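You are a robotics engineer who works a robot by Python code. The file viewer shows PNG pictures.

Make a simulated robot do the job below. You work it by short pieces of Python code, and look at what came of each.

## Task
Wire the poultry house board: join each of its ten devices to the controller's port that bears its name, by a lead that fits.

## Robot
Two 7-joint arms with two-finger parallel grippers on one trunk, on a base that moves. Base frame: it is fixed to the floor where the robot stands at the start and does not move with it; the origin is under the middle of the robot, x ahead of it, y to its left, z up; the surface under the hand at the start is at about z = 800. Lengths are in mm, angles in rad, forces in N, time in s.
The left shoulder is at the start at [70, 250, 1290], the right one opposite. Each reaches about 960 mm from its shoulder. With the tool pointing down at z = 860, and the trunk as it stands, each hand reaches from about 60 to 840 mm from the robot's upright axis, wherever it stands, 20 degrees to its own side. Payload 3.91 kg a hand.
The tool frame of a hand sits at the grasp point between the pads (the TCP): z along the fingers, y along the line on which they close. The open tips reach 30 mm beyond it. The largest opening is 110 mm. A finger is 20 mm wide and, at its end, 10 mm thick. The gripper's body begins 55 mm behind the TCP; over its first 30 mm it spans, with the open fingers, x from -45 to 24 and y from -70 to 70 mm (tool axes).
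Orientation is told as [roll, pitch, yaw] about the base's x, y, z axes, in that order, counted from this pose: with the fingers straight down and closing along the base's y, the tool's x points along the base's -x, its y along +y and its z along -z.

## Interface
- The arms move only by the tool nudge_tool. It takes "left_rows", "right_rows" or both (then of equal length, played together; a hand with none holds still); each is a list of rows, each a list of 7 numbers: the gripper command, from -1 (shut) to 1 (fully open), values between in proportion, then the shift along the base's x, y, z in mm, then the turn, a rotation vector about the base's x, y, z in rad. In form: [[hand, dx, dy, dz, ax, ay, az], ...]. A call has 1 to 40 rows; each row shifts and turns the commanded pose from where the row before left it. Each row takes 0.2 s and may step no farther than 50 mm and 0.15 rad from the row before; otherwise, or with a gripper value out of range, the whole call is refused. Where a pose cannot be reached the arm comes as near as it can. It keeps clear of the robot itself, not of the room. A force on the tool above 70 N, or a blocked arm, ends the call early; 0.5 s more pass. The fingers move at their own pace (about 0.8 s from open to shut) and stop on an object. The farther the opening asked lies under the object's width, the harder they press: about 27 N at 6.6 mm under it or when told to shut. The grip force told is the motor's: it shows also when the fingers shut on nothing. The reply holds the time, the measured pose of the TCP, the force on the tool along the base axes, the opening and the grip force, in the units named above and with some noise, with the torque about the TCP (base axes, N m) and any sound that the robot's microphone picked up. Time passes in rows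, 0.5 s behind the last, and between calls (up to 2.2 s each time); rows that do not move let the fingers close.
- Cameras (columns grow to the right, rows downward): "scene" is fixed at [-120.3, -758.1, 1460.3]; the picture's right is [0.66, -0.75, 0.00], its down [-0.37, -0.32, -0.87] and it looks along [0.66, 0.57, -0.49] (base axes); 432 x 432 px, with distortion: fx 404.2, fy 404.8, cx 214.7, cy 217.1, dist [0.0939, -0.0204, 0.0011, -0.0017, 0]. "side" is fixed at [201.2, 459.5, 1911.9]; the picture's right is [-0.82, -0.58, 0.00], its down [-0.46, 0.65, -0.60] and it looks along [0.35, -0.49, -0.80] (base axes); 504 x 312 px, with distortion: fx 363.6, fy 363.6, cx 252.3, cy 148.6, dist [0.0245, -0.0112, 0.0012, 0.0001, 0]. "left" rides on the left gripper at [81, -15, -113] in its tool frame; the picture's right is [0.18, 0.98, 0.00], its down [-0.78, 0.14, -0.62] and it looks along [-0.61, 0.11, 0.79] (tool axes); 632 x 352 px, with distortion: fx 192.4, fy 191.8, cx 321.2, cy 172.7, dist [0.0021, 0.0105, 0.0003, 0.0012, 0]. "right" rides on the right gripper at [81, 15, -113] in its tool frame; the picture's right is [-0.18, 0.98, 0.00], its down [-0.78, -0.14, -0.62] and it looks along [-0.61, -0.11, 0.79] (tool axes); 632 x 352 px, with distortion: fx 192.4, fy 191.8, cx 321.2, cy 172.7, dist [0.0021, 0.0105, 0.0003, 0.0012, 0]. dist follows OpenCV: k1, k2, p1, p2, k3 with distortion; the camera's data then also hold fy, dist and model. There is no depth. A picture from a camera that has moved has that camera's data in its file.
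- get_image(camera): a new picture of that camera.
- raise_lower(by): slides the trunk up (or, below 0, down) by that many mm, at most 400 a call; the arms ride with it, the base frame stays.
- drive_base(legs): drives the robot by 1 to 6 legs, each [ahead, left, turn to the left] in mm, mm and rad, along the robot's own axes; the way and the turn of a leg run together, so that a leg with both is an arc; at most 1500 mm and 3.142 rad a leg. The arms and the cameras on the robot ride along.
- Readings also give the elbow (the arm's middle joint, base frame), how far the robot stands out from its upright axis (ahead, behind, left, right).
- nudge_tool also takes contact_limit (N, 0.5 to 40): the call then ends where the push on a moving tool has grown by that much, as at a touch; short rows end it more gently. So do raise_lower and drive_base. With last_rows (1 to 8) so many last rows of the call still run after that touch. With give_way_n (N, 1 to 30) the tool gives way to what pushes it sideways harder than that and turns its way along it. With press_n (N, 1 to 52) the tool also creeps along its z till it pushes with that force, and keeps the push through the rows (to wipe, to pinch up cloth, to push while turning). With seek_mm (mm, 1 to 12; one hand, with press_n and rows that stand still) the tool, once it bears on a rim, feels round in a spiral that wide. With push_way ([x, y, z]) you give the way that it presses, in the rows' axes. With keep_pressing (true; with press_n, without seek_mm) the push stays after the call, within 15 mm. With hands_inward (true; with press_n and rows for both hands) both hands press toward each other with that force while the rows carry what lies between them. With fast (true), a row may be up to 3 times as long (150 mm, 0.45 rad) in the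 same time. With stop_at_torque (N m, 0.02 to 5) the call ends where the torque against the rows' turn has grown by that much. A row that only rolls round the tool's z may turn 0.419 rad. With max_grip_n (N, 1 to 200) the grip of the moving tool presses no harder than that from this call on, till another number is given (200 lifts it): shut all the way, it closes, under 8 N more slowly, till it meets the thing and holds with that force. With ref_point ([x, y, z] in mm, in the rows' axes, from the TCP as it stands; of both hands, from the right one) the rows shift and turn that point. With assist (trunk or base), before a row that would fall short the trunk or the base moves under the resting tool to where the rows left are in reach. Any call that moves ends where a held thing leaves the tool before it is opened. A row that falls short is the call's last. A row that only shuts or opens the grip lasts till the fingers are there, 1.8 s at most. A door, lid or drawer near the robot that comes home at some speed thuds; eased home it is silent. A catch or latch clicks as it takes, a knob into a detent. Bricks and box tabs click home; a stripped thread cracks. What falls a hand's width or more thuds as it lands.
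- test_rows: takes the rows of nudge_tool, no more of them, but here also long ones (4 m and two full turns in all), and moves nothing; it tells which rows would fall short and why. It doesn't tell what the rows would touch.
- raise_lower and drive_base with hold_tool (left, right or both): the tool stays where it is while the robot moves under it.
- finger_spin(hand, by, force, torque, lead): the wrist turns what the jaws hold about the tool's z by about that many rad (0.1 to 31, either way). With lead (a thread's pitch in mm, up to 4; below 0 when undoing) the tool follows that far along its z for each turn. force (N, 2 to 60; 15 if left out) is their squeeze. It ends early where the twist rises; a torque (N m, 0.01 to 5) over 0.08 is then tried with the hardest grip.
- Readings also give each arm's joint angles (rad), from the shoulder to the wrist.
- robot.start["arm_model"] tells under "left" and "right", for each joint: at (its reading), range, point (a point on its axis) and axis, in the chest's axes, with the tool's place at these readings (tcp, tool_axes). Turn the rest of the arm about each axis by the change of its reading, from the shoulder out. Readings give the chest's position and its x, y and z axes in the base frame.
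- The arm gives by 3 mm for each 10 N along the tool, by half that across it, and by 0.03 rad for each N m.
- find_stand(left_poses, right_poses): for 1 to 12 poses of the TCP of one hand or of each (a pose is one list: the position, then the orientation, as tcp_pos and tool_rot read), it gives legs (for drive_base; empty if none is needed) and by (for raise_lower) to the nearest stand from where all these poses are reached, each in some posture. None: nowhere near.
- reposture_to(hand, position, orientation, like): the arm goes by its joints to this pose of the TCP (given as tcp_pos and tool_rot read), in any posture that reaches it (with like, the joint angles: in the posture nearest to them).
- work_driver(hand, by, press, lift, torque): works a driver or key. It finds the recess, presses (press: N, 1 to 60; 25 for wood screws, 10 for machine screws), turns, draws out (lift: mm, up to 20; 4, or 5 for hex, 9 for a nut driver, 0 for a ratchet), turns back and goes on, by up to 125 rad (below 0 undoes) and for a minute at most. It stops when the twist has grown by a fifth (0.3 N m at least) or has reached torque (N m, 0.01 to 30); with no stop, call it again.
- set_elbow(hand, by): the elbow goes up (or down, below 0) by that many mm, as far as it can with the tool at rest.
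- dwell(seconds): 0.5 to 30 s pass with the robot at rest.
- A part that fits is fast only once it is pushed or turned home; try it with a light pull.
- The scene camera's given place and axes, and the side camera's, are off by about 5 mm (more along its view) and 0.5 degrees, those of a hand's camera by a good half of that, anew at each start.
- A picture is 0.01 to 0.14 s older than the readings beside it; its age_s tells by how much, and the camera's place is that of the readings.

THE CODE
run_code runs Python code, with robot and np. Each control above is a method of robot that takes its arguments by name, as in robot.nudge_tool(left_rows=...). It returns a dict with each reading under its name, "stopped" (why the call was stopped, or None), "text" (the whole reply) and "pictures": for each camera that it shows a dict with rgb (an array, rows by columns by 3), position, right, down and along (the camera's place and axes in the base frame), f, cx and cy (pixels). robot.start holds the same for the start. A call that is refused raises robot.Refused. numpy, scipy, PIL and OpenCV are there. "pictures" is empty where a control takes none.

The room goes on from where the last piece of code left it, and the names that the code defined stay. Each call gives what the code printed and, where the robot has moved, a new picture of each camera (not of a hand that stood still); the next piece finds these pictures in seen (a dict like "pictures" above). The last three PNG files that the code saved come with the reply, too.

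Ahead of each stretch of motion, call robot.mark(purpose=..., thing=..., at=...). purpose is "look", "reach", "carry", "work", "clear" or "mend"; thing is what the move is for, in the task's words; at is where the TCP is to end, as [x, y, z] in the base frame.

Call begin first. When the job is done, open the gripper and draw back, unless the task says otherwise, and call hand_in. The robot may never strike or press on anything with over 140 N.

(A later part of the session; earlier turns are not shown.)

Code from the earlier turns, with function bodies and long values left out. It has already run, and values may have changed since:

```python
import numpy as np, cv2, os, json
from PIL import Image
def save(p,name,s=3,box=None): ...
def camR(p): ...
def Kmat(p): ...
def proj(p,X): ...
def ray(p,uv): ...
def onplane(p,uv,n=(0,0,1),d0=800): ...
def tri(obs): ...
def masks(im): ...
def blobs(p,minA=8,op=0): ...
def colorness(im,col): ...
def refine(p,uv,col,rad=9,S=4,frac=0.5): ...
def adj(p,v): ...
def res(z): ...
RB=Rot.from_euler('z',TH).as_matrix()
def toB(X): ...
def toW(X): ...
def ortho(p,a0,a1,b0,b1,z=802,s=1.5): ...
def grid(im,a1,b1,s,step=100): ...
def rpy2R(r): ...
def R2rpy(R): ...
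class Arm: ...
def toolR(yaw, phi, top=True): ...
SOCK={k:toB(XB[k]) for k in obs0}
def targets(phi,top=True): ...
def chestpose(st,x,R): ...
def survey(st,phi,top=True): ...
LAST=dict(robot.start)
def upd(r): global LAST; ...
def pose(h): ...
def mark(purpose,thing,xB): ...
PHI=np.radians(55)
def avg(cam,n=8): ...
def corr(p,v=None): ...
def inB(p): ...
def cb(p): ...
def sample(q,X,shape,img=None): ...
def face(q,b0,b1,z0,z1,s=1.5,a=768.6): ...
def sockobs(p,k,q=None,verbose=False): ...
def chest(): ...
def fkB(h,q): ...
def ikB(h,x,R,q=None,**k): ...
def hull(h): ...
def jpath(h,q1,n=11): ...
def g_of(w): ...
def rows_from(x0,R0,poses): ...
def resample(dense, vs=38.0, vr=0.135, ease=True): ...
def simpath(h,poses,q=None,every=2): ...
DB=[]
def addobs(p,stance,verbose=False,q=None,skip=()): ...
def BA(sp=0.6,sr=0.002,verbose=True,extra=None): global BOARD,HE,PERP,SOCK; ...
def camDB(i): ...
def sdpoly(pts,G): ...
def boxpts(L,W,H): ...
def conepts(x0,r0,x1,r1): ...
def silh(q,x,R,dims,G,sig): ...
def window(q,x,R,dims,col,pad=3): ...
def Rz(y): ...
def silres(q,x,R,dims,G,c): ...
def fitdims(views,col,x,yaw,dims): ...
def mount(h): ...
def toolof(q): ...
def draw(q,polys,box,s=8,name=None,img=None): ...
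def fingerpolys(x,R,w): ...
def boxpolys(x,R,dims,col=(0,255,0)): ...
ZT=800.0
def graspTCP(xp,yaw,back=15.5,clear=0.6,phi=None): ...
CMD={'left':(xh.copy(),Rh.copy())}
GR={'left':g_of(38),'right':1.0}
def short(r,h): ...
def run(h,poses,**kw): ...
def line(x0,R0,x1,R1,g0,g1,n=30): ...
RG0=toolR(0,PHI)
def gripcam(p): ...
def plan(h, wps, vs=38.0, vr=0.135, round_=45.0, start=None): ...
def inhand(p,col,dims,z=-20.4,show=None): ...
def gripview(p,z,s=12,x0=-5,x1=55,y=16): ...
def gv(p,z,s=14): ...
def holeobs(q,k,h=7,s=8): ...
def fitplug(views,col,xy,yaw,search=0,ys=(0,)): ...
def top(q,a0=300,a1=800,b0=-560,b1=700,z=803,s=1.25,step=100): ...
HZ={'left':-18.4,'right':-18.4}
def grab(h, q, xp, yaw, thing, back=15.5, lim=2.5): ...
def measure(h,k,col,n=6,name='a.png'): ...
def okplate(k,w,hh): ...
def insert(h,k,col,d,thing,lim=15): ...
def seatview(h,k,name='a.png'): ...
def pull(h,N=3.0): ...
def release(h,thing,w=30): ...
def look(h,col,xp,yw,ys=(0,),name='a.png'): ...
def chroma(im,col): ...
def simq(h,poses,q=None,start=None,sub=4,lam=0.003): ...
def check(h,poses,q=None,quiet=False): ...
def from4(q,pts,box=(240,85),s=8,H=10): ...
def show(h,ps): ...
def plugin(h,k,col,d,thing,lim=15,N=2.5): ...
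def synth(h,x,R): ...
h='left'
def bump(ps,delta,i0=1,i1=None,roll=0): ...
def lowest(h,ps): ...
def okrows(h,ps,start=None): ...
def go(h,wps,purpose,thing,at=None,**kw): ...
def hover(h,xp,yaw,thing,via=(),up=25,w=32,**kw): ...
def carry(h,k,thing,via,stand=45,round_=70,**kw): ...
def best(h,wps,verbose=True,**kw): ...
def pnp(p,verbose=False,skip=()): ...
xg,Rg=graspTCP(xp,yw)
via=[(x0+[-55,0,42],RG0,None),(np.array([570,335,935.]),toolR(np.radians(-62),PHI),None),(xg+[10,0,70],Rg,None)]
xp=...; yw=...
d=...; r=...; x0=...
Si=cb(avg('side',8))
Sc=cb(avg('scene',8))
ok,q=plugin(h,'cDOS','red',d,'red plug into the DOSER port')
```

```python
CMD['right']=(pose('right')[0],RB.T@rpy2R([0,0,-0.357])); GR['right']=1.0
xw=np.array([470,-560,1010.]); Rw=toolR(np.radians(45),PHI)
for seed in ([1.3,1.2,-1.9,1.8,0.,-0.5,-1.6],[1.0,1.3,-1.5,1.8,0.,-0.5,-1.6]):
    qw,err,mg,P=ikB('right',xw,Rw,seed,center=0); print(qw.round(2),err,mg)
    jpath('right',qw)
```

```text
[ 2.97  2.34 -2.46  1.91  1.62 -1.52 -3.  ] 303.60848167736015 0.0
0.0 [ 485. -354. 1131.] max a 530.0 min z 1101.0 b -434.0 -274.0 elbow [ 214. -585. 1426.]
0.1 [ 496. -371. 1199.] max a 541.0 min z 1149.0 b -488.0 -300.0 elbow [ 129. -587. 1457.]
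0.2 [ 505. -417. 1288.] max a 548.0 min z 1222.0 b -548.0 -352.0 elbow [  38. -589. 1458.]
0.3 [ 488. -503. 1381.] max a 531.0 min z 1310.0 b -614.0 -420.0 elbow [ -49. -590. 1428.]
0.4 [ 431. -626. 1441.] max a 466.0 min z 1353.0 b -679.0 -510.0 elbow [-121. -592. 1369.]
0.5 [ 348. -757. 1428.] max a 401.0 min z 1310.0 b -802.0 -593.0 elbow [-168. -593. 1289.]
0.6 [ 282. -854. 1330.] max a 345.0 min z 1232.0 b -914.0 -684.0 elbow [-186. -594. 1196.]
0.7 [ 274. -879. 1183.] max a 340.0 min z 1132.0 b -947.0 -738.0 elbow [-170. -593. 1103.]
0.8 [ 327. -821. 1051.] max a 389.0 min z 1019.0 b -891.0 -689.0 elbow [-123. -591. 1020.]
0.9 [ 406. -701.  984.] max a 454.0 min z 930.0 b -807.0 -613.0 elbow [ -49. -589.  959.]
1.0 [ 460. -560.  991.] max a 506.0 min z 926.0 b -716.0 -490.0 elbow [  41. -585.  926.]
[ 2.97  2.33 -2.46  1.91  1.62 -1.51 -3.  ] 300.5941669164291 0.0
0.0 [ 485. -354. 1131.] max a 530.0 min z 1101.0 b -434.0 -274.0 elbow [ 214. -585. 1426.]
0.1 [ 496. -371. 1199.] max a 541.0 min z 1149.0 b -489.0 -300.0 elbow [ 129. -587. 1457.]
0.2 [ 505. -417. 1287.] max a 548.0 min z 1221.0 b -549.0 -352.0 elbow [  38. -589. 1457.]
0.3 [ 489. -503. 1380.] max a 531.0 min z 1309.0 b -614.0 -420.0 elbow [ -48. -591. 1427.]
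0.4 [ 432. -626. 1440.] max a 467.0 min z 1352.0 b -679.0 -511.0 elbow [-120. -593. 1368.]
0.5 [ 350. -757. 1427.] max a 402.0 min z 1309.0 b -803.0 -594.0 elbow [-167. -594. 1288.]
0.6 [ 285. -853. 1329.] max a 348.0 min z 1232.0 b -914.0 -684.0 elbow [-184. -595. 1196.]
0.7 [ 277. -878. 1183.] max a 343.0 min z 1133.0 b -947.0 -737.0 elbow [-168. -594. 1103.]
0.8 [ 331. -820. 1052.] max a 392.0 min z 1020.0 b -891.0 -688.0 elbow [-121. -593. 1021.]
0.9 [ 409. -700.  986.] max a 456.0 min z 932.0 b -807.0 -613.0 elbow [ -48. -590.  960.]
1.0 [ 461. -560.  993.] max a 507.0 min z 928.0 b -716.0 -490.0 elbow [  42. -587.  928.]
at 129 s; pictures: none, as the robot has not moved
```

```python
for qw in ([1.1,1.25,-1.5,1.95,0.3,-0.9,-1.9],[0.7,1.35,-1.0,1.9,0.2,-0.7,-2.1]):
    x,R,P=fkB('right',qw); print(x.round(),R.round(2)); jpath('right',qw)
```

```text
[ 627. -475.  904.] [[ 0.61 -0.09  0.79]
 [ 0.07 -0.98 -0.17]
 [ 0.79  0.16 -0.59]]
0.0 [ 485. -354. 1131.] max a 530.0 min z 1101.0 b -434.0 -274.0 elbow [ 214. -585. 1426.]
0.1 [ 495. -377. 1135.] max a 552.0 min z 1087.0 b -494.0 -306.0 elbow [ 166. -613. 1412.]
0.2 [ 512. -401. 1142.] max a 568.0 min z 1081.0 b -536.0 -335.0 elbow [ 125. -638. 1386.]
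0.3 [ 532. -430. 1148.] max a 589.0 min z 1078.0 b -561.0 -381.0 elbow [  94. -658. 1351.]
0.4 [ 554. -463. 1146.] max a 615.0 min z 1074.0 b -567.0 -419.0 elbow [  74. -673. 1310.]
0.5 [ 575. -496. 1130.] max a 634.0 min z 1059.0 b -616.0 -441.0 elbow [  68. -683. 1266.]
0.6 [ 595. -520. 1098.] max a 648.0 min z 1025.0 b -641.0 -462.0 elbow [  75. -689. 1224.]
0.7 [ 612. -530. 1053.] max a 659.0 min z 989.0 b -640.0 -456.0 elbow [  94. -689. 1186.]
0.8 [ 625. -523. 1001.] max a 665.0 min z 953.0 b -616.0 -439.0 elbow [ 123. -685. 1156.]
0.9 [ 631. -502.  949.] max a 663.0 min z 914.0 b -584.0 -408.0 elbow [ 160. -676. 1137.]
1.0 [ 627. -475.  904.] max a 663.0 min z 868.0 b -548.0 -374.0 elbow [ 202. -664. 1130.]
[ 638. -545.  953.] [[ 0.47 -0.04  0.88]
 [ 0.23 -0.96 -0.16]
 [ 0.86  0.27 -0.44]]
0.0 [ 485. -354. 1131.] max a 530.0 min z 1101.0 b -434.0 -274.0 elbow [ 214. -585. 1426.]
0.1 [ 497. -368. 1135.] max a 551.0 min z 1089.0 b -483.0 -297.0 elbow [ 175. -610. 1412.]
0.2 [ 515. -385. 1144.] max a 570.0 min z 1084.0 b -521.0 -317.0 elbow [ 142. -633. 1389.]
0.3 [ 537. -409. 1154.] max a 588.0 min z 1086.0 b -547.0 -353.0 elbow [ 114. -652. 1361.]
0.4 [ 559. -441. 1159.] max a 616.0 min z 1087.0 b -562.0 -397.0 elbow [  94. -667. 1327.]
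0.5 [ 580. -477. 1155.] max a 638.0 min z 1085.0 b -588.0 -427.0 elbow [  82. -678. 1290.]
0.6 [ 599. -514. 1138.] max a 653.0 min z 1061.0 b -631.0 -451.0 elbow [  78. -686. 1251.]
0.7 [ 614. -543. 1106.] max a 662.0 min z 1029.0 b -655.0 -474.0 elbow [  84. -689. 1213.]
0.8 [ 627. -560. 1061.] max a 668.0 min z 993.0 b -659.0 -481.0 elbow [  98. -689. 1178.]
0.9 [ 635. -560. 1008.] max a 671.0 min z 954.0 b -648.0 -467.0 elbow [ 119. -685. 1147.]
1.0 [ 638. -545.  953.] max a 672.0 min z 914.0 b -623.0 -442.0 elbow [ 148. -676. 1121.]
at 129 s; pictures: none, as the robot has not moved
```

```python
qw=np.array([1.05,1.4,-1.4,2.15,0.3,-0.9,-2.0]); qr=np.array(LAST['right_joint angles'])
dense=[fkB('right',qr+t*(qw-qr))[:2]+(1+(g_of(32)-1)*t,) for t in np.linspace(0,1,120)]
off=CMD['right'][0]-dense[0][0]; dense=[(x+off,R,g) for x,R,g in dense]; dense[0]=(CMD['right'][0],CMD['right'][1],1.)
psR=resample(dense); show('right',psR); check('right',psR)
xp,yw,c=fitplug([cb(avg('scene',6)),cb(avg('side',6))],'yel',[555,-373],np.radians(-85)); print(xp,np.degrees(yw),c)
```

```text
[ 486. -359. 1131.] [-0.47  2.25  0.55  2.05 -1.01  1.24 -2.36] 0.04 0.0 [ 205. -596. 1417.]
[ 487. -364. 1132.] [-0.45  2.18  0.53  2.05 -1.    1.2  -2.32] 0.07 0.0 [ 190. -613. 1399.]
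[ 490. -369. 1133.] [-0.42  2.11  0.52  2.06 -0.99  1.15 -2.27] 0.07 0.0 [ 176. -629. 1381.]
[ 493. -373. 1135.] [-0.4   2.04  0.5   2.06 -0.99  1.11 -2.23] 0.07 0.0 [ 162. -643. 1361.]
[ 497. -378. 1138.] [-0.37  1.97  0.49  2.06 -0.99  1.06 -2.17] 0.07 0.0 [ 148. -655. 1340.]
[ 501. -384. 1141.] [-0.34  1.9   0.47  2.07 -1.    1.02 -2.12] 0.07 0.0 [ 135. -666. 1317.]
[ 506. -390. 1144.] [-0.32  1.83  0.45  2.07 -1.01  0.97 -2.06] 0.07 0.0 [ 124. -674. 1293.]
[ 512. -396. 1147.] [-0.29  1.76  0.44  2.07 -1.04  0.93 -1.99] 0.07 0.0 [ 113. -681. 1268.]
[ 518. -404. 1150.] [-0.26  1.68  0.43  2.08 -1.07  0.88 -1.91] 0.08 0.0 [ 103. -686. 1240.]
[ 524. -412. 1152.] [-0.24  1.61  0.43  2.08 -1.12  0.85 -1.83] 0.08 0.0 [  95. -689. 1212.]
[ 531. -421. 1153.] [-0.23  1.53  0.43  2.08 -1.18  0.81 -1.74] 0.09 0.0 [  88. -690. 1183.]
[ 537. -431. 1154.] [-0.23  1.46  0.45  2.09 -1.24  0.76 -1.64] 0.1 0.0 [  82. -688. 1157.]
[ 543. -441. 1153.] [-0.25  1.41  0.47  2.09 -1.31  0.71 -1.53] 0.11 0.0 [  76. -686. 1136.]
[ 550. -451. 1150.] [-0.27  1.37  0.48  2.09 -1.38  0.65 -1.41] 0.12 0.0 [  70. -683. 1120.]
[ 556. -462. 1146.] [-0.3   1.34  0.48  2.1  -1.47  0.58 -1.27] 0.14 0.0 [  65. -680. 1108.]
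[ 562. -472. 1139.] [-0.32  1.31  0.48  2.1  -1.58  0.51 -1.1 ] 0.18 0.0 [  60. -679. 1101.]
[ 568. -481. 1129.] [-0.32  1.29  0.45  2.1  -1.75  0.45 -0.87] 0.23 0.0 [  57. -676. 1093.]
[ 573. -489. 1117.] [-0.28  1.25  0.39  2.11 -1.95  0.45 -0.63] 0.24 0.0 [  58. -671. 1074.]
[ 578. -496. 1102.] [-0.19  1.16  0.32  2.11 -2.12  0.52 -0.44] 0.19 0.0 [  62. -659. 1039.]
[ 583. -500. 1084.] [-0.12  1.06  0.28  2.12 -2.26  0.61 -0.3 ] 0.14 0.0 [  68. -641. 1002.]
[ 586. -501. 1063.] [-0.07  0.96  0.25  2.12 -2.38  0.71 -0.18] 0.12 0.0 [  76. -621.  969.]
[ 588. -499. 1039.] [-0.03  0.88  0.21  2.13 -2.49  0.82 -0.08] 0.11 0.0 [  85. -600.  942.]
[ 588. -493. 1013.] [ 0.    0.8   0.18  2.13 -2.59  0.93  0.02] 0.11 0.0 [  93. -580.  919.]
[ 586. -484.  986.] [ 0.03  0.74  0.13  2.14 -2.68  1.06  0.11] 0.12 0.0 [ 101. -562.  902.]
[ 581. -475.  964.] [ 0.05  0.7   0.09  2.14 -2.74  1.16  0.17] 0.11 0.0 [ 107. -550.  892.]
[ 579. -471.  955.] [ 0.05  0.69  0.07  2.15 -2.77  1.21  0.2 ] 0.05 0.0 [ 110. -545.  888.]
rows 26 min margin 0.10 max err 0.0 max dq 0.24 elbow z min 888 end q [ 0.05  0.69  0.07  2.15 -2.77  1.21  0.2 ] elbow [ 110. -545.  888.] | every row is in reach
[ 557.018 -369.854  805.8  ] -81.03670664295974 0.10699842296861689
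at 129 s; pictures: scene, side
```

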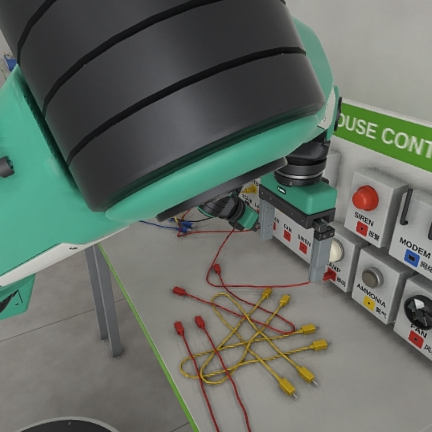

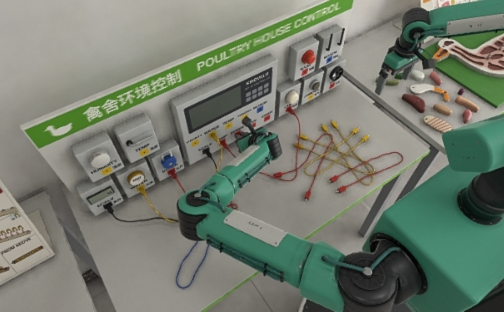

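```python
release('left','red plug in the DOSER port')
qw=np.array([1.1,1.42,-1.45,2.1,0.3,-1.05,-2.0]); xw,Rw,P=fkB('right',qw); print(xw,Rw); jpath('right',qw,6)
mark('reach','red leads for FAN and SIREN',xw)
r=upd(robot.reposture_to(hand='right',position=[float(v) for v in toW(xw)],orientation=[float(v) for v in R2rpy(RB@Rw)],like=[float(v) for v in qw])); short(r,'right')
CMD['right']=(xw,Rw)
PR=avg('right',8); save(PR,'a.png',2.5)
```

```text
t 129.8 stop None | tcp [731.7  56.1 884. ] F [ 0.4  0.1 -0.2] w 29.9 gf 0.0 q [ 1.37  0.48 -1.82  1.62  0.32 -1.09 -1.5 ] elb [ 430.  378. 1121.]
[ 573.347 -530.237  952.93 ] [[ 0.628 -0.169  0.76 ]
 [ 0.151 -0.931 -0.332]
 [ 0.764  0.323 -0.559]]
0.0 [ 485. -354. 1131.] max a 530.0 min z 1101.0 b -434.0 -274.0 elbow [ 213. -585. 1426.]
0.2 [ 508. -387. 1146.] max a 562.0 min z 1085.0 b -522.0 -320.0 elbow [ 126. -630. 1398.]
0.4 [ 547. -445. 1164.] max a 605.0 min z 1092.0 b -554.0 -394.0 elbow [  70. -664. 1336.]
0.6 [ 577. -516. 1137.] max a 626.0 min z 1059.0 b -627.0 -443.0 elbow [  56. -684. 1261.]
0.8 [ 590. -550. 1051.] max a 624.0 min z 991.0 b -636.0 -454.0 elbow [  85. -690. 1196.]
1.0 [ 573. -530.  953.] max a 613.0 min z 908.0 b -602.0 -411.0 elbow [ 144. -682. 1160.]
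t 134.6 stop None | tcp [ 573.2 -529.3  953.2] F [-1.1  0.  -0.9] w 110.0 gf 0.1 q [ 1.08  1.42 -1.42  2.1   0.3  -1.06 -2.  ] elb [ 140. -681. 1157.]
at 135 s; pictures: scene, right, left, side, a.png
```

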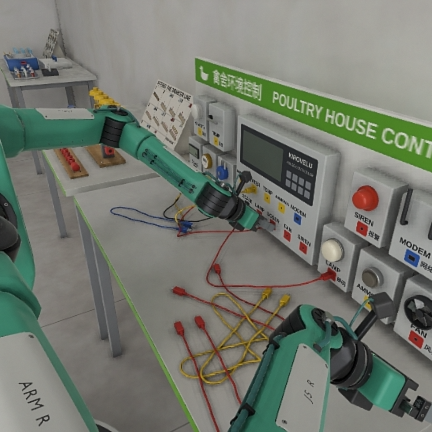

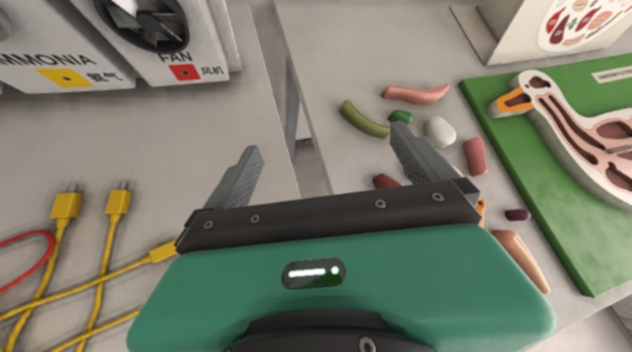

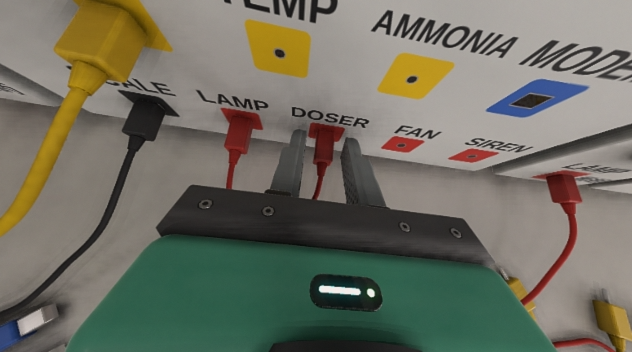

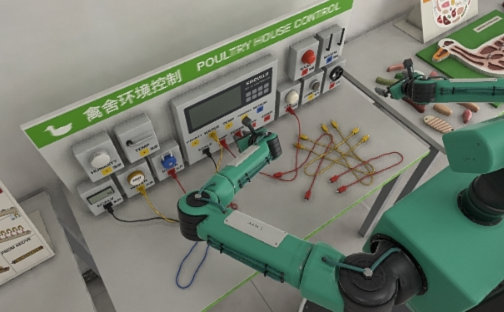

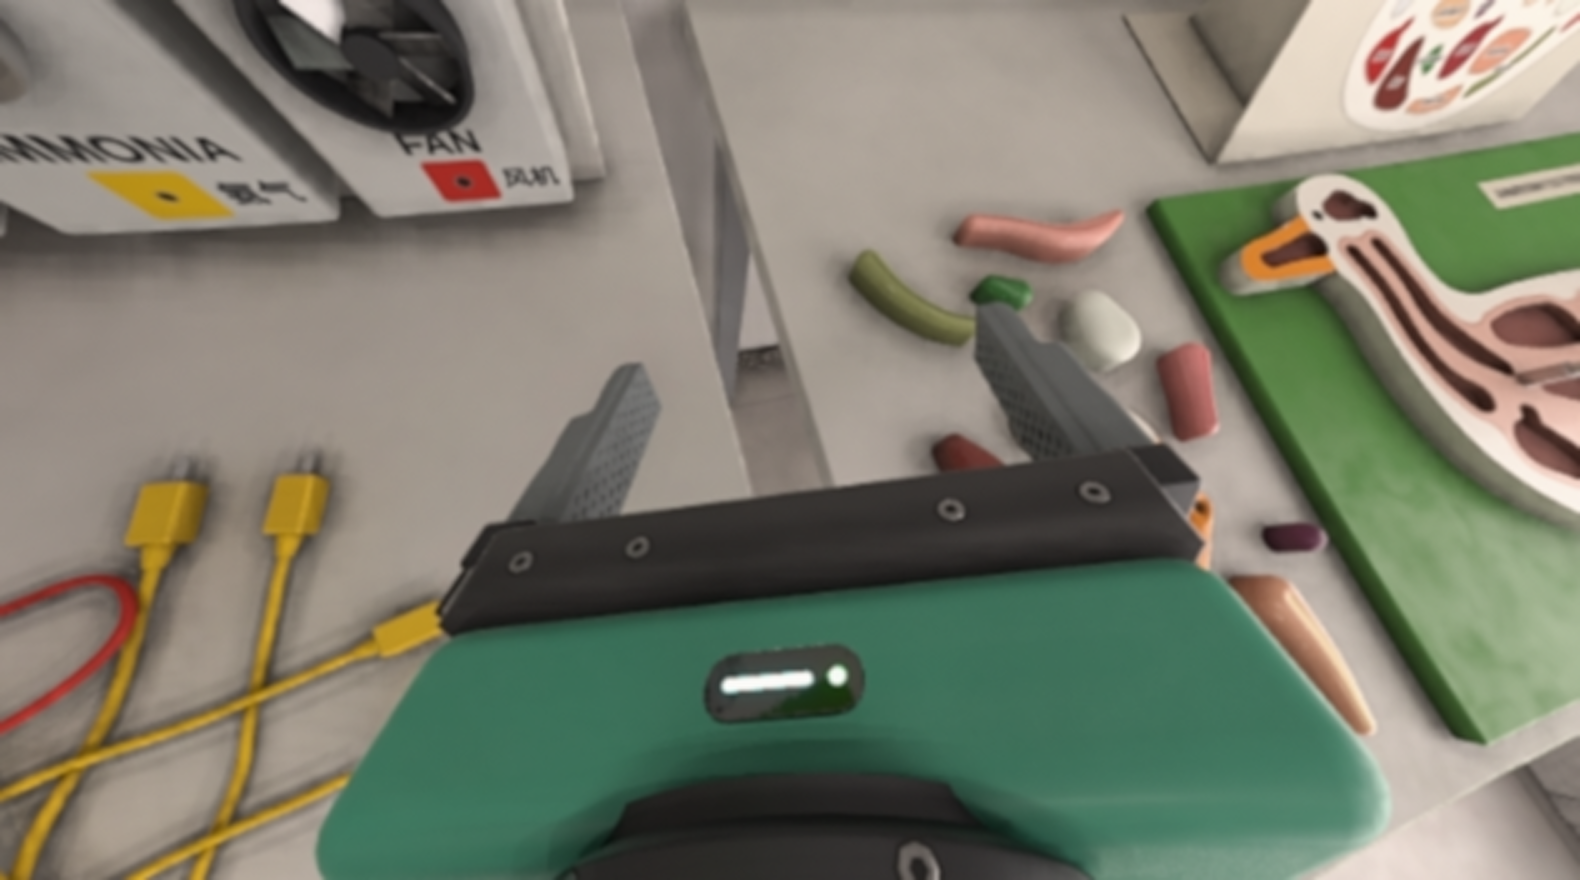

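```python
h='left'; x0=CMD[h][0]; xpY4,ywY4=xp,yw; xg,Rg=graspTCP(xp,yw)
r=go(h,[(x0+[-60,-5,45],RG0,None),(np.array([545,-110,945.]),toolR(np.radians(-72),PHI),g_of(32))],'reach','yellow lead for HUMIDITY, first plug',xg,round_=60)
p=avg(h,10); q=pnp(p,True); QP=q
save(p,'a.png',2.5); Image.fromarray(top(q,330,700,-420,-60,806,4,50)).save('b.png')
```

```text
rows 13 min margin 0.45 max err 0.0 max dq 0.12 elbow z min 1122 end q [ 1.7   0.43 -2.11  1.92  0.54 -0.22 -2.05] elbow [ 447.  359. 1233.] | every row is in reach
t 137.7 stop None | tcp [ 544.6 -110.   945.1] F [ 0.2 -0.2  0.7] w 30.7 gf 0.0 q [ 1.68  0.43 -2.11  1.92  0.53 -0.22 -2.05] elb [ 445.  362. 1233.]
pnp ['cFAN', 'cSIR'] [] [-0.05  -0.365  0.172 -0.002 -0.001  0.001] max px 0.05 cam-reading [ 0.6 -1.6 -1.8]
at 138 s; pictures: scene, left, side, a.png, b.png
```

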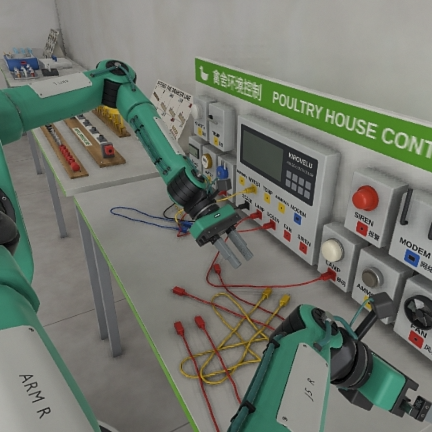

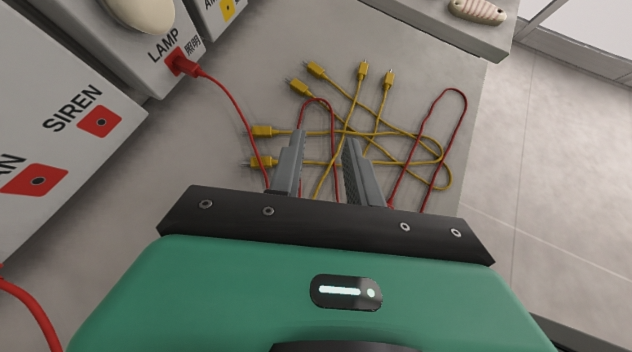

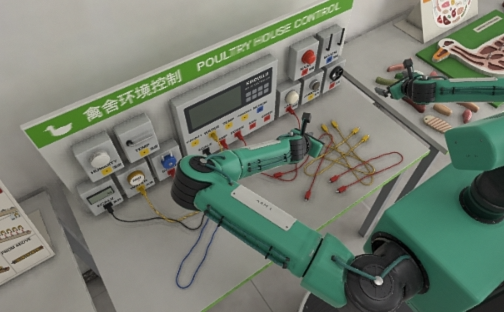

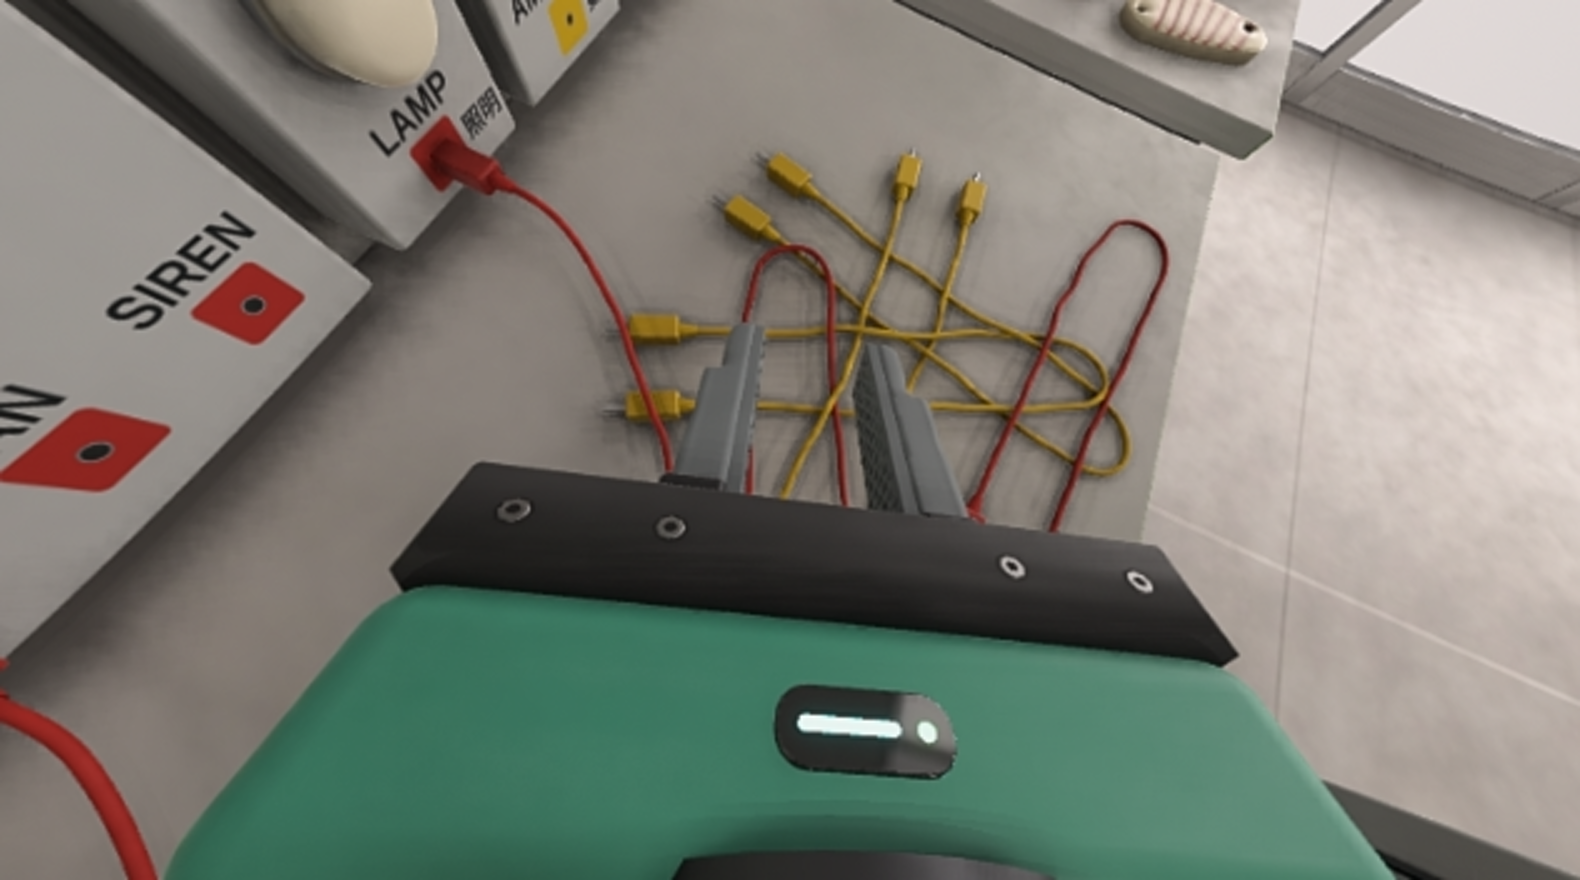

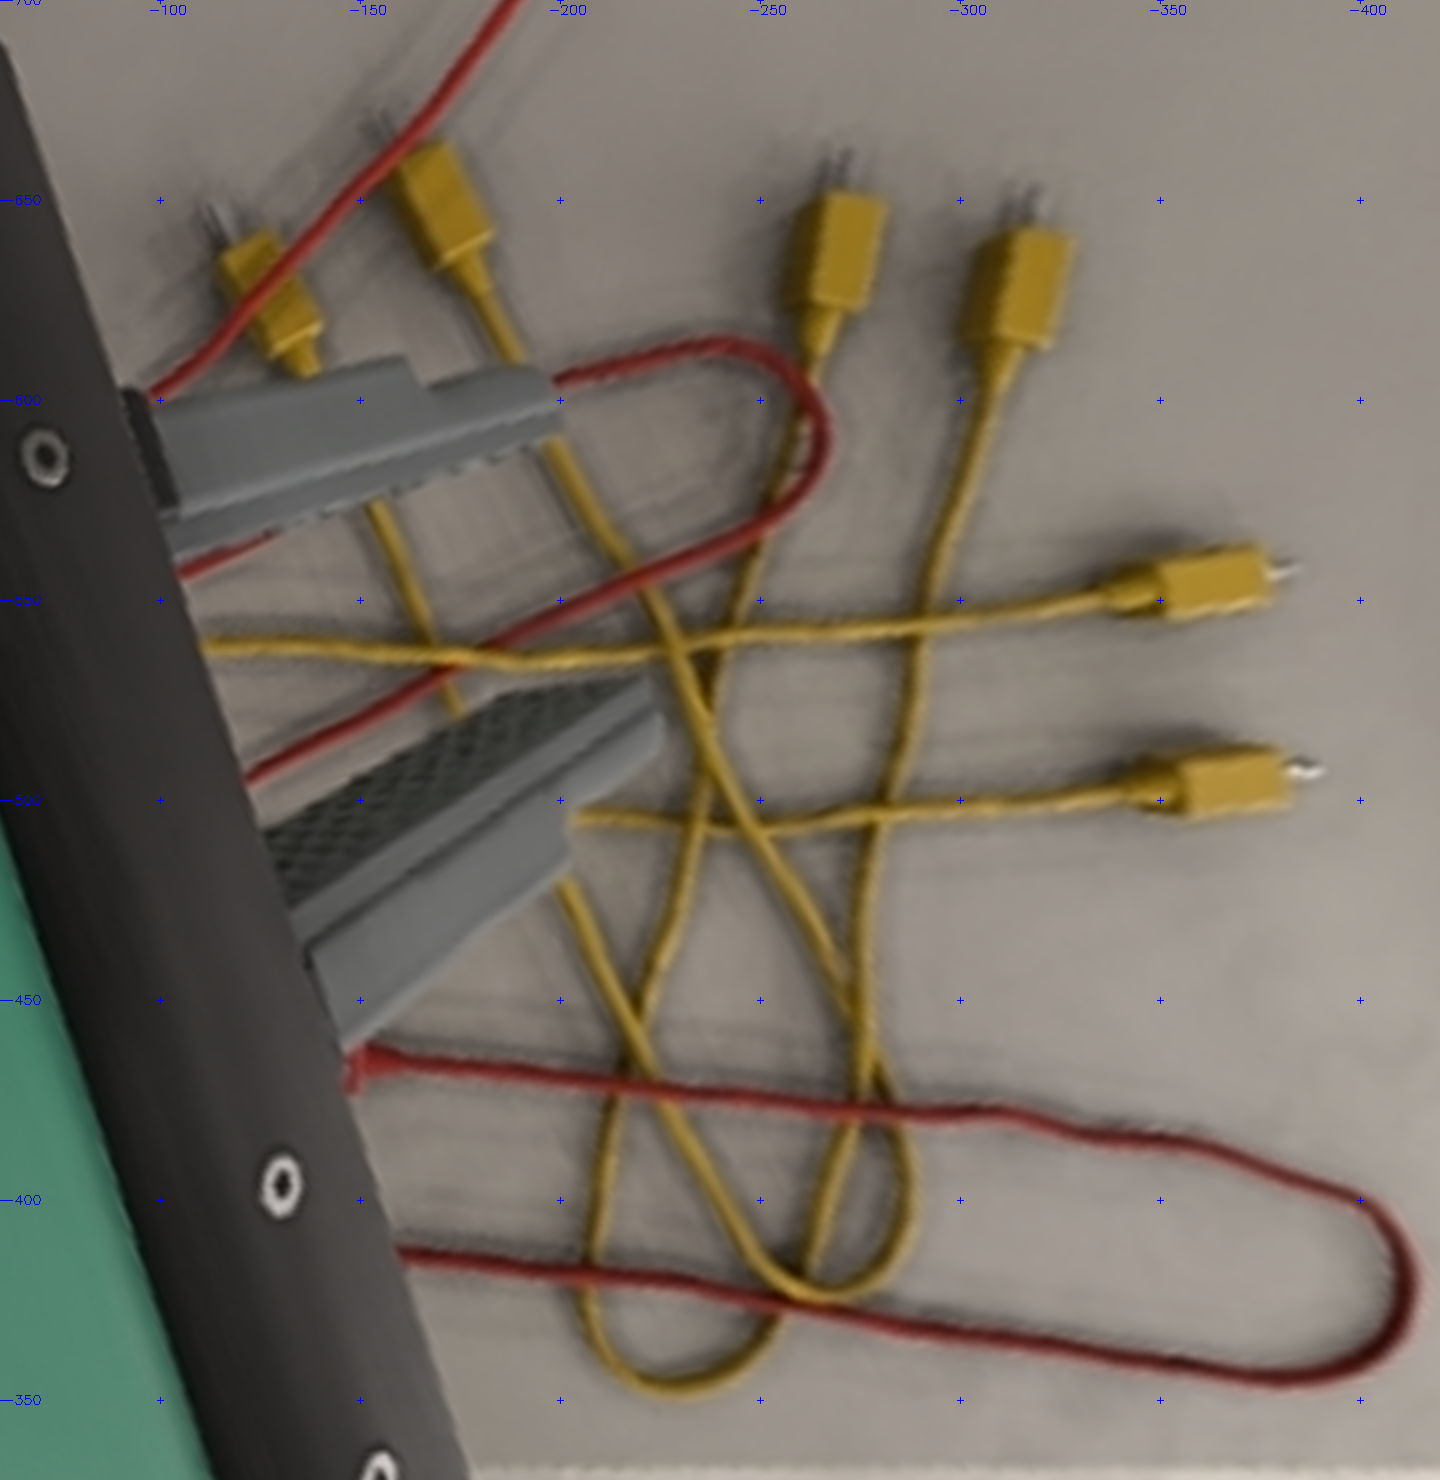

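```python
Si=cb(avg('side',8)); Sc=cb(avg('scene',8))
Image.fromarray(np.hstack([top(Si,400,620,-160,60,805,3.6,20),top(Sc,400,620,-160,60,805,3.6,20)])).save('a.png')
ph2=np.radians(12); Rc_=toolR(np.radians(-8),ph2); xc_=np.array([520,-70,ZT+.6])-Rc_@[-10,0,30]-Rz(np.radians(-8))@[7,0,0]; print(xc_)
ps=best(h,[(xc_+[0,0,40],Rc_,g_of(24))]); show(h,ps); check(h,ps)
```

```text
[516.578 -69.519 832.024]
[ 544. -108.  941.] [ 1.69  0.42 -2.11  1.93  0.55 -0.3  -2.03] 0.08 0.0 [ 448.  356. 1234.]
[ 541. -104.  934.] [ 1.69  0.4  -2.1   1.96  0.59 -0.44 -1.97] 0.14 0.0 [ 450.  348. 1237.]
[ 538. -100.  928.] [ 1.7   0.37 -2.1   1.98  0.64 -0.56 -1.92] 0.12 0.0 [ 454.  337. 1240.]
[536. -97. 921.] [ 1.71  0.34 -2.1   1.98  0.7  -0.67 -1.86] 0.11 0.0 [ 458.  325. 1244.]
[533. -93. 914.] [ 1.72  0.3  -2.1   1.98  0.78 -0.77 -1.81] 0.09 0.0 [ 461.  311. 1247.]
[530. -89. 907.] [ 1.72  0.27 -2.1   1.97  0.86 -0.84 -1.76] 0.08 0.0 [ 464.  299. 1249.]
[528. -85. 900.] [ 1.72  0.24 -2.1   1.94  0.95 -0.91 -1.71] 0.09 0.0 [ 466.  288. 1249.]
[525. -81. 894.] [ 1.71  0.22 -2.09  1.92  1.04 -0.97 -1.67] 0.09 0.0 [ 468.  278. 1247.]
[522. -78. 887.] [ 1.7   0.2  -2.08  1.89  1.13 -1.01 -1.63] 0.09 0.0 [ 470.  271. 1243.]
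[520. -74. 880.] [ 1.69  0.19 -2.07  1.85  1.22 -1.05 -1.6 ] 0.09 0.0 [ 471.  267. 1237.]
[518. -71. 874.] [ 1.67  0.19 -2.06  1.83  1.29 -1.08 -1.57] 0.07 0.0 [ 472.  265. 1232.]
[517. -70. 872.] [ 1.66  0.19 -2.06  1.81  1.31 -1.09 -1.56] 0.03 0.0 [ 472.  265. 1229.]
rows 12 min margin 0.46 max err 0.0 max dq 0.14 elbow z min 1229 end q [ 1.66  0.19 -2.06  1.81  1.31 -1.09 -1.56] elbow [ 472.  265. 1229.] | every row is in reach
at 138 s; pictures: scene, side, a.png
```

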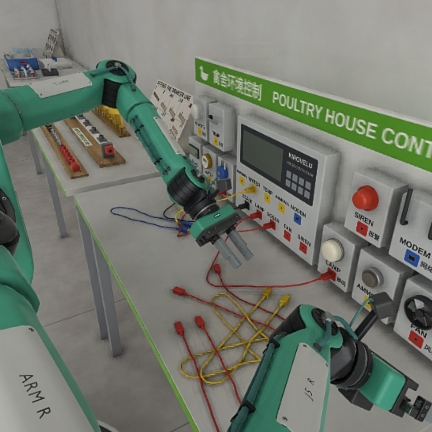

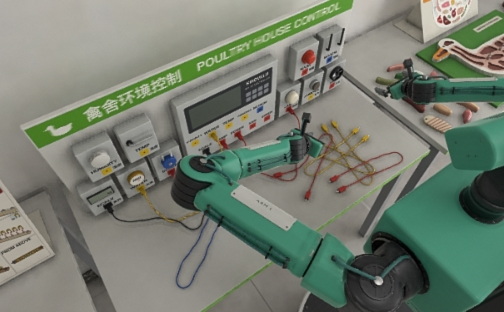

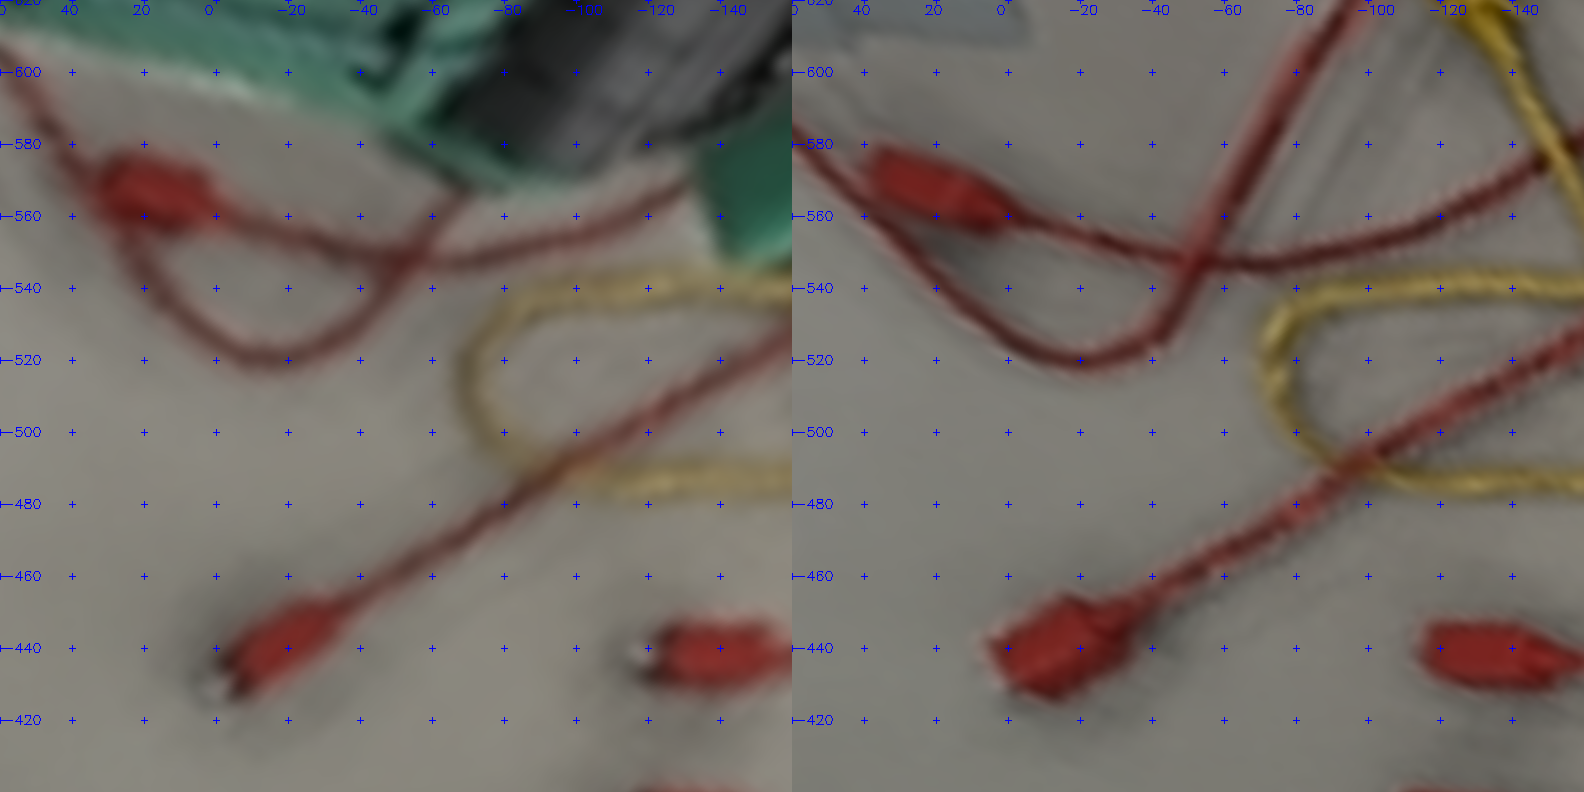

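```python
ph2=np.radians(10); Rc_=toolR(0,ph2); xc_=np.array([516,-70.5,ZT+.6])-Rc_@[-10,0,30]-[7,0,0]; print(xc_)
r=go(h,[(xc_+[0,0,22],Rc_,g_of(18))],'reach','yellow lead for HUMIDITY, by its loop',xc_)
p=avg(h,6); q=pnp(p,True); xt,Rt=toolof(q); print(xt)
im=top(q,470,570,-130,-10,802.5,9,10); Image.fromarray(im).save('a.png')
```

```text
[513.639 -70.5   831.881]
rows 13 min margin 0.46 max err 0.0 max dq 0.15 elbow z min 1199 end q [ 1.59  0.19 -2.01  1.78  1.3  -1.15 -1.46] elbow [ 473.  265. 1199.] | every row is in reach
t 140.6 stop None | tcp [513.4 -72.3 854.5] F [ 0.5 -0.5  1.2] w 18.9 gf 0.1 q [ 1.59  0.19 -2.01  1.78  1.31 -1.15 -1.46] elb [ 471.  268. 1200.]
pnp [] [] [ 0.527 -0.742  0.045 -0.    -0.    -0.   ]  cam-reading [ 0.3 -0.6 -0.9]
[513.701 -72.82  853.602]
at 141 s; pictures: scene, left, side, a.png
```

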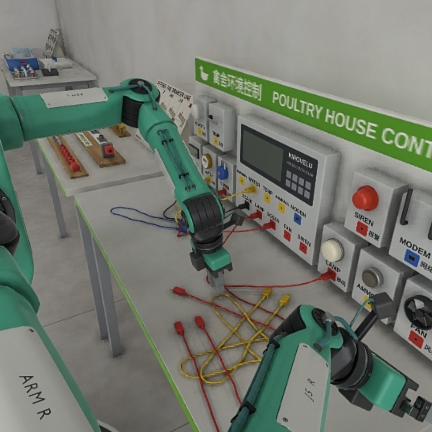

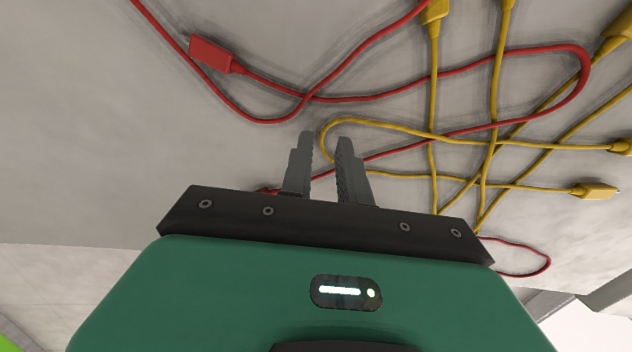

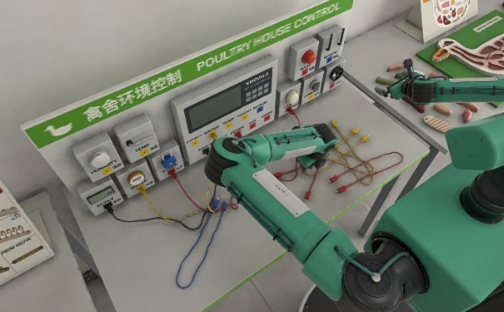

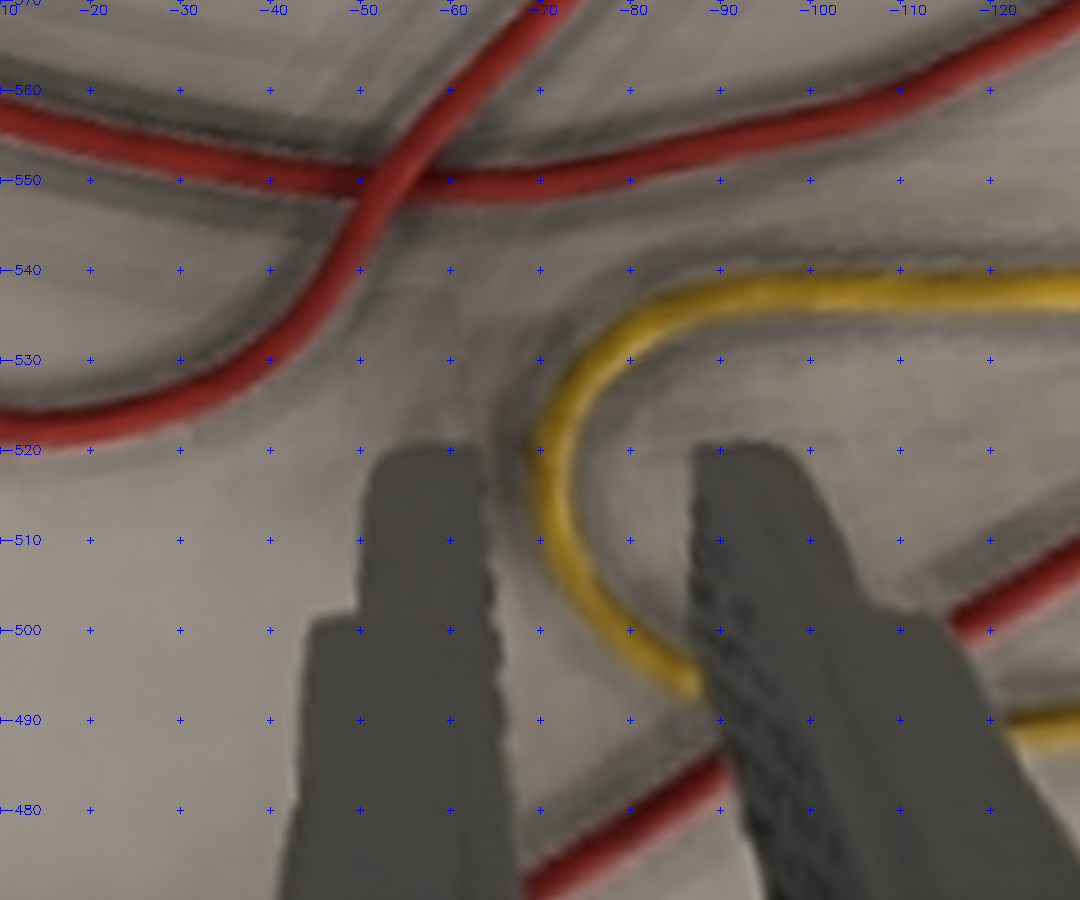

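```python
def grabcable(h,xt,xc_,Rc_,thing):
    x0,R0=CMD[h]; d=xc_-xt; dz=d[2]-1.4; d[2]=0
    ps=[(x0+d+[0,0,dz+k],Rc_,GR[h]) for k in(14,8,4,1.5,0,-1.5,-3)]
    mark('reach',thing,xc_); r=run(h,ps,contact_limit=2.5); zm=pose(h)[0][2]; CMD[h]=(np.r_[(x0+d)[:2],zm],Rc_)
    if not r['stopped'] or zm>xc_[2]+2: print('UNEXPECTED',zm); return False
    r=run(h,[(CMD[h][0]+[0,0,0.4],Rc_,-1)]); return 1.0<LAST[h+'_grip_width']<7
ok=grabcable(h,xt,xc_+[0,-1.5,0],Rc_,'yellow lead for HUMIDITY, by its loop')
if ok:
    x0=CMD[h][0]; Rp=toolR(np.radians(8),ph2)
    ps=plan(h,[(x0+[-6,35,22],None,None),(x0+[-42,170,28],Rp,None)],vs=24)
    if check(h,ps):
        mark('work','draw the yellow lead out of the pile',ps[-1][0]); r=run(h,ps)
Si=cb(avg('side',6)); Sc=cb(avg('scene',6)); q=pnp(avg(h,4))
Image.fromarray(np.vstack([top(Si,320,700,-450,250,804,2.2,50),top(Sc,320,700,-450,250,804,2.2,50)])).save('a.png')
```

```text
t 142.8 stop stopped in row 7 (left hand): the force on the tool changed by as much as was asked; the commanded pose now lies on the row's line, as far along as the tool got | tcp [513.8 -69.9 831.9] F [-0.6  0.5 -0.8] w 18.9 gf 0.1 q [ 1.55  0.18 -2.03  1.76  1.27 -1.13 -1.45] elb [ 466.  265. 1184.]
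   >> stopped in row 7 (left hand): the force on the tool changed by as much as was asked; the commanded pose now lies on the row's line, as far along as the tool got
t 143.4 stop None | tcp [513.8 -70.1 832.1] F [ 1.  -0.3 -0.2] w 3.2 gf 26.7 q [ 1.55  0.18 -2.04  1.76  1.26 -1.13 -1.44] elb [ 466.  265. 1184.]
rows 9 min margin 0.38 max err 0.0 max dq 0.06 elbow z min 1191 end q [ 1.66  0.61 -2.13  2.13  1.16 -1.13 -1.36] elbow [ 416.  423. 1221.] | every row is in reach
t 145.6 stop None | tcp [469.7 101.1 860.4] F [-0.2 -0.3 -0.7] w 3.2 gf 26.4 q [ 1.64  0.62 -2.12  2.13  1.14 -1.14 -1.36] elb [ 413.  426. 1217.]
at 146 s; pictures: scene, left, side, a.png
```

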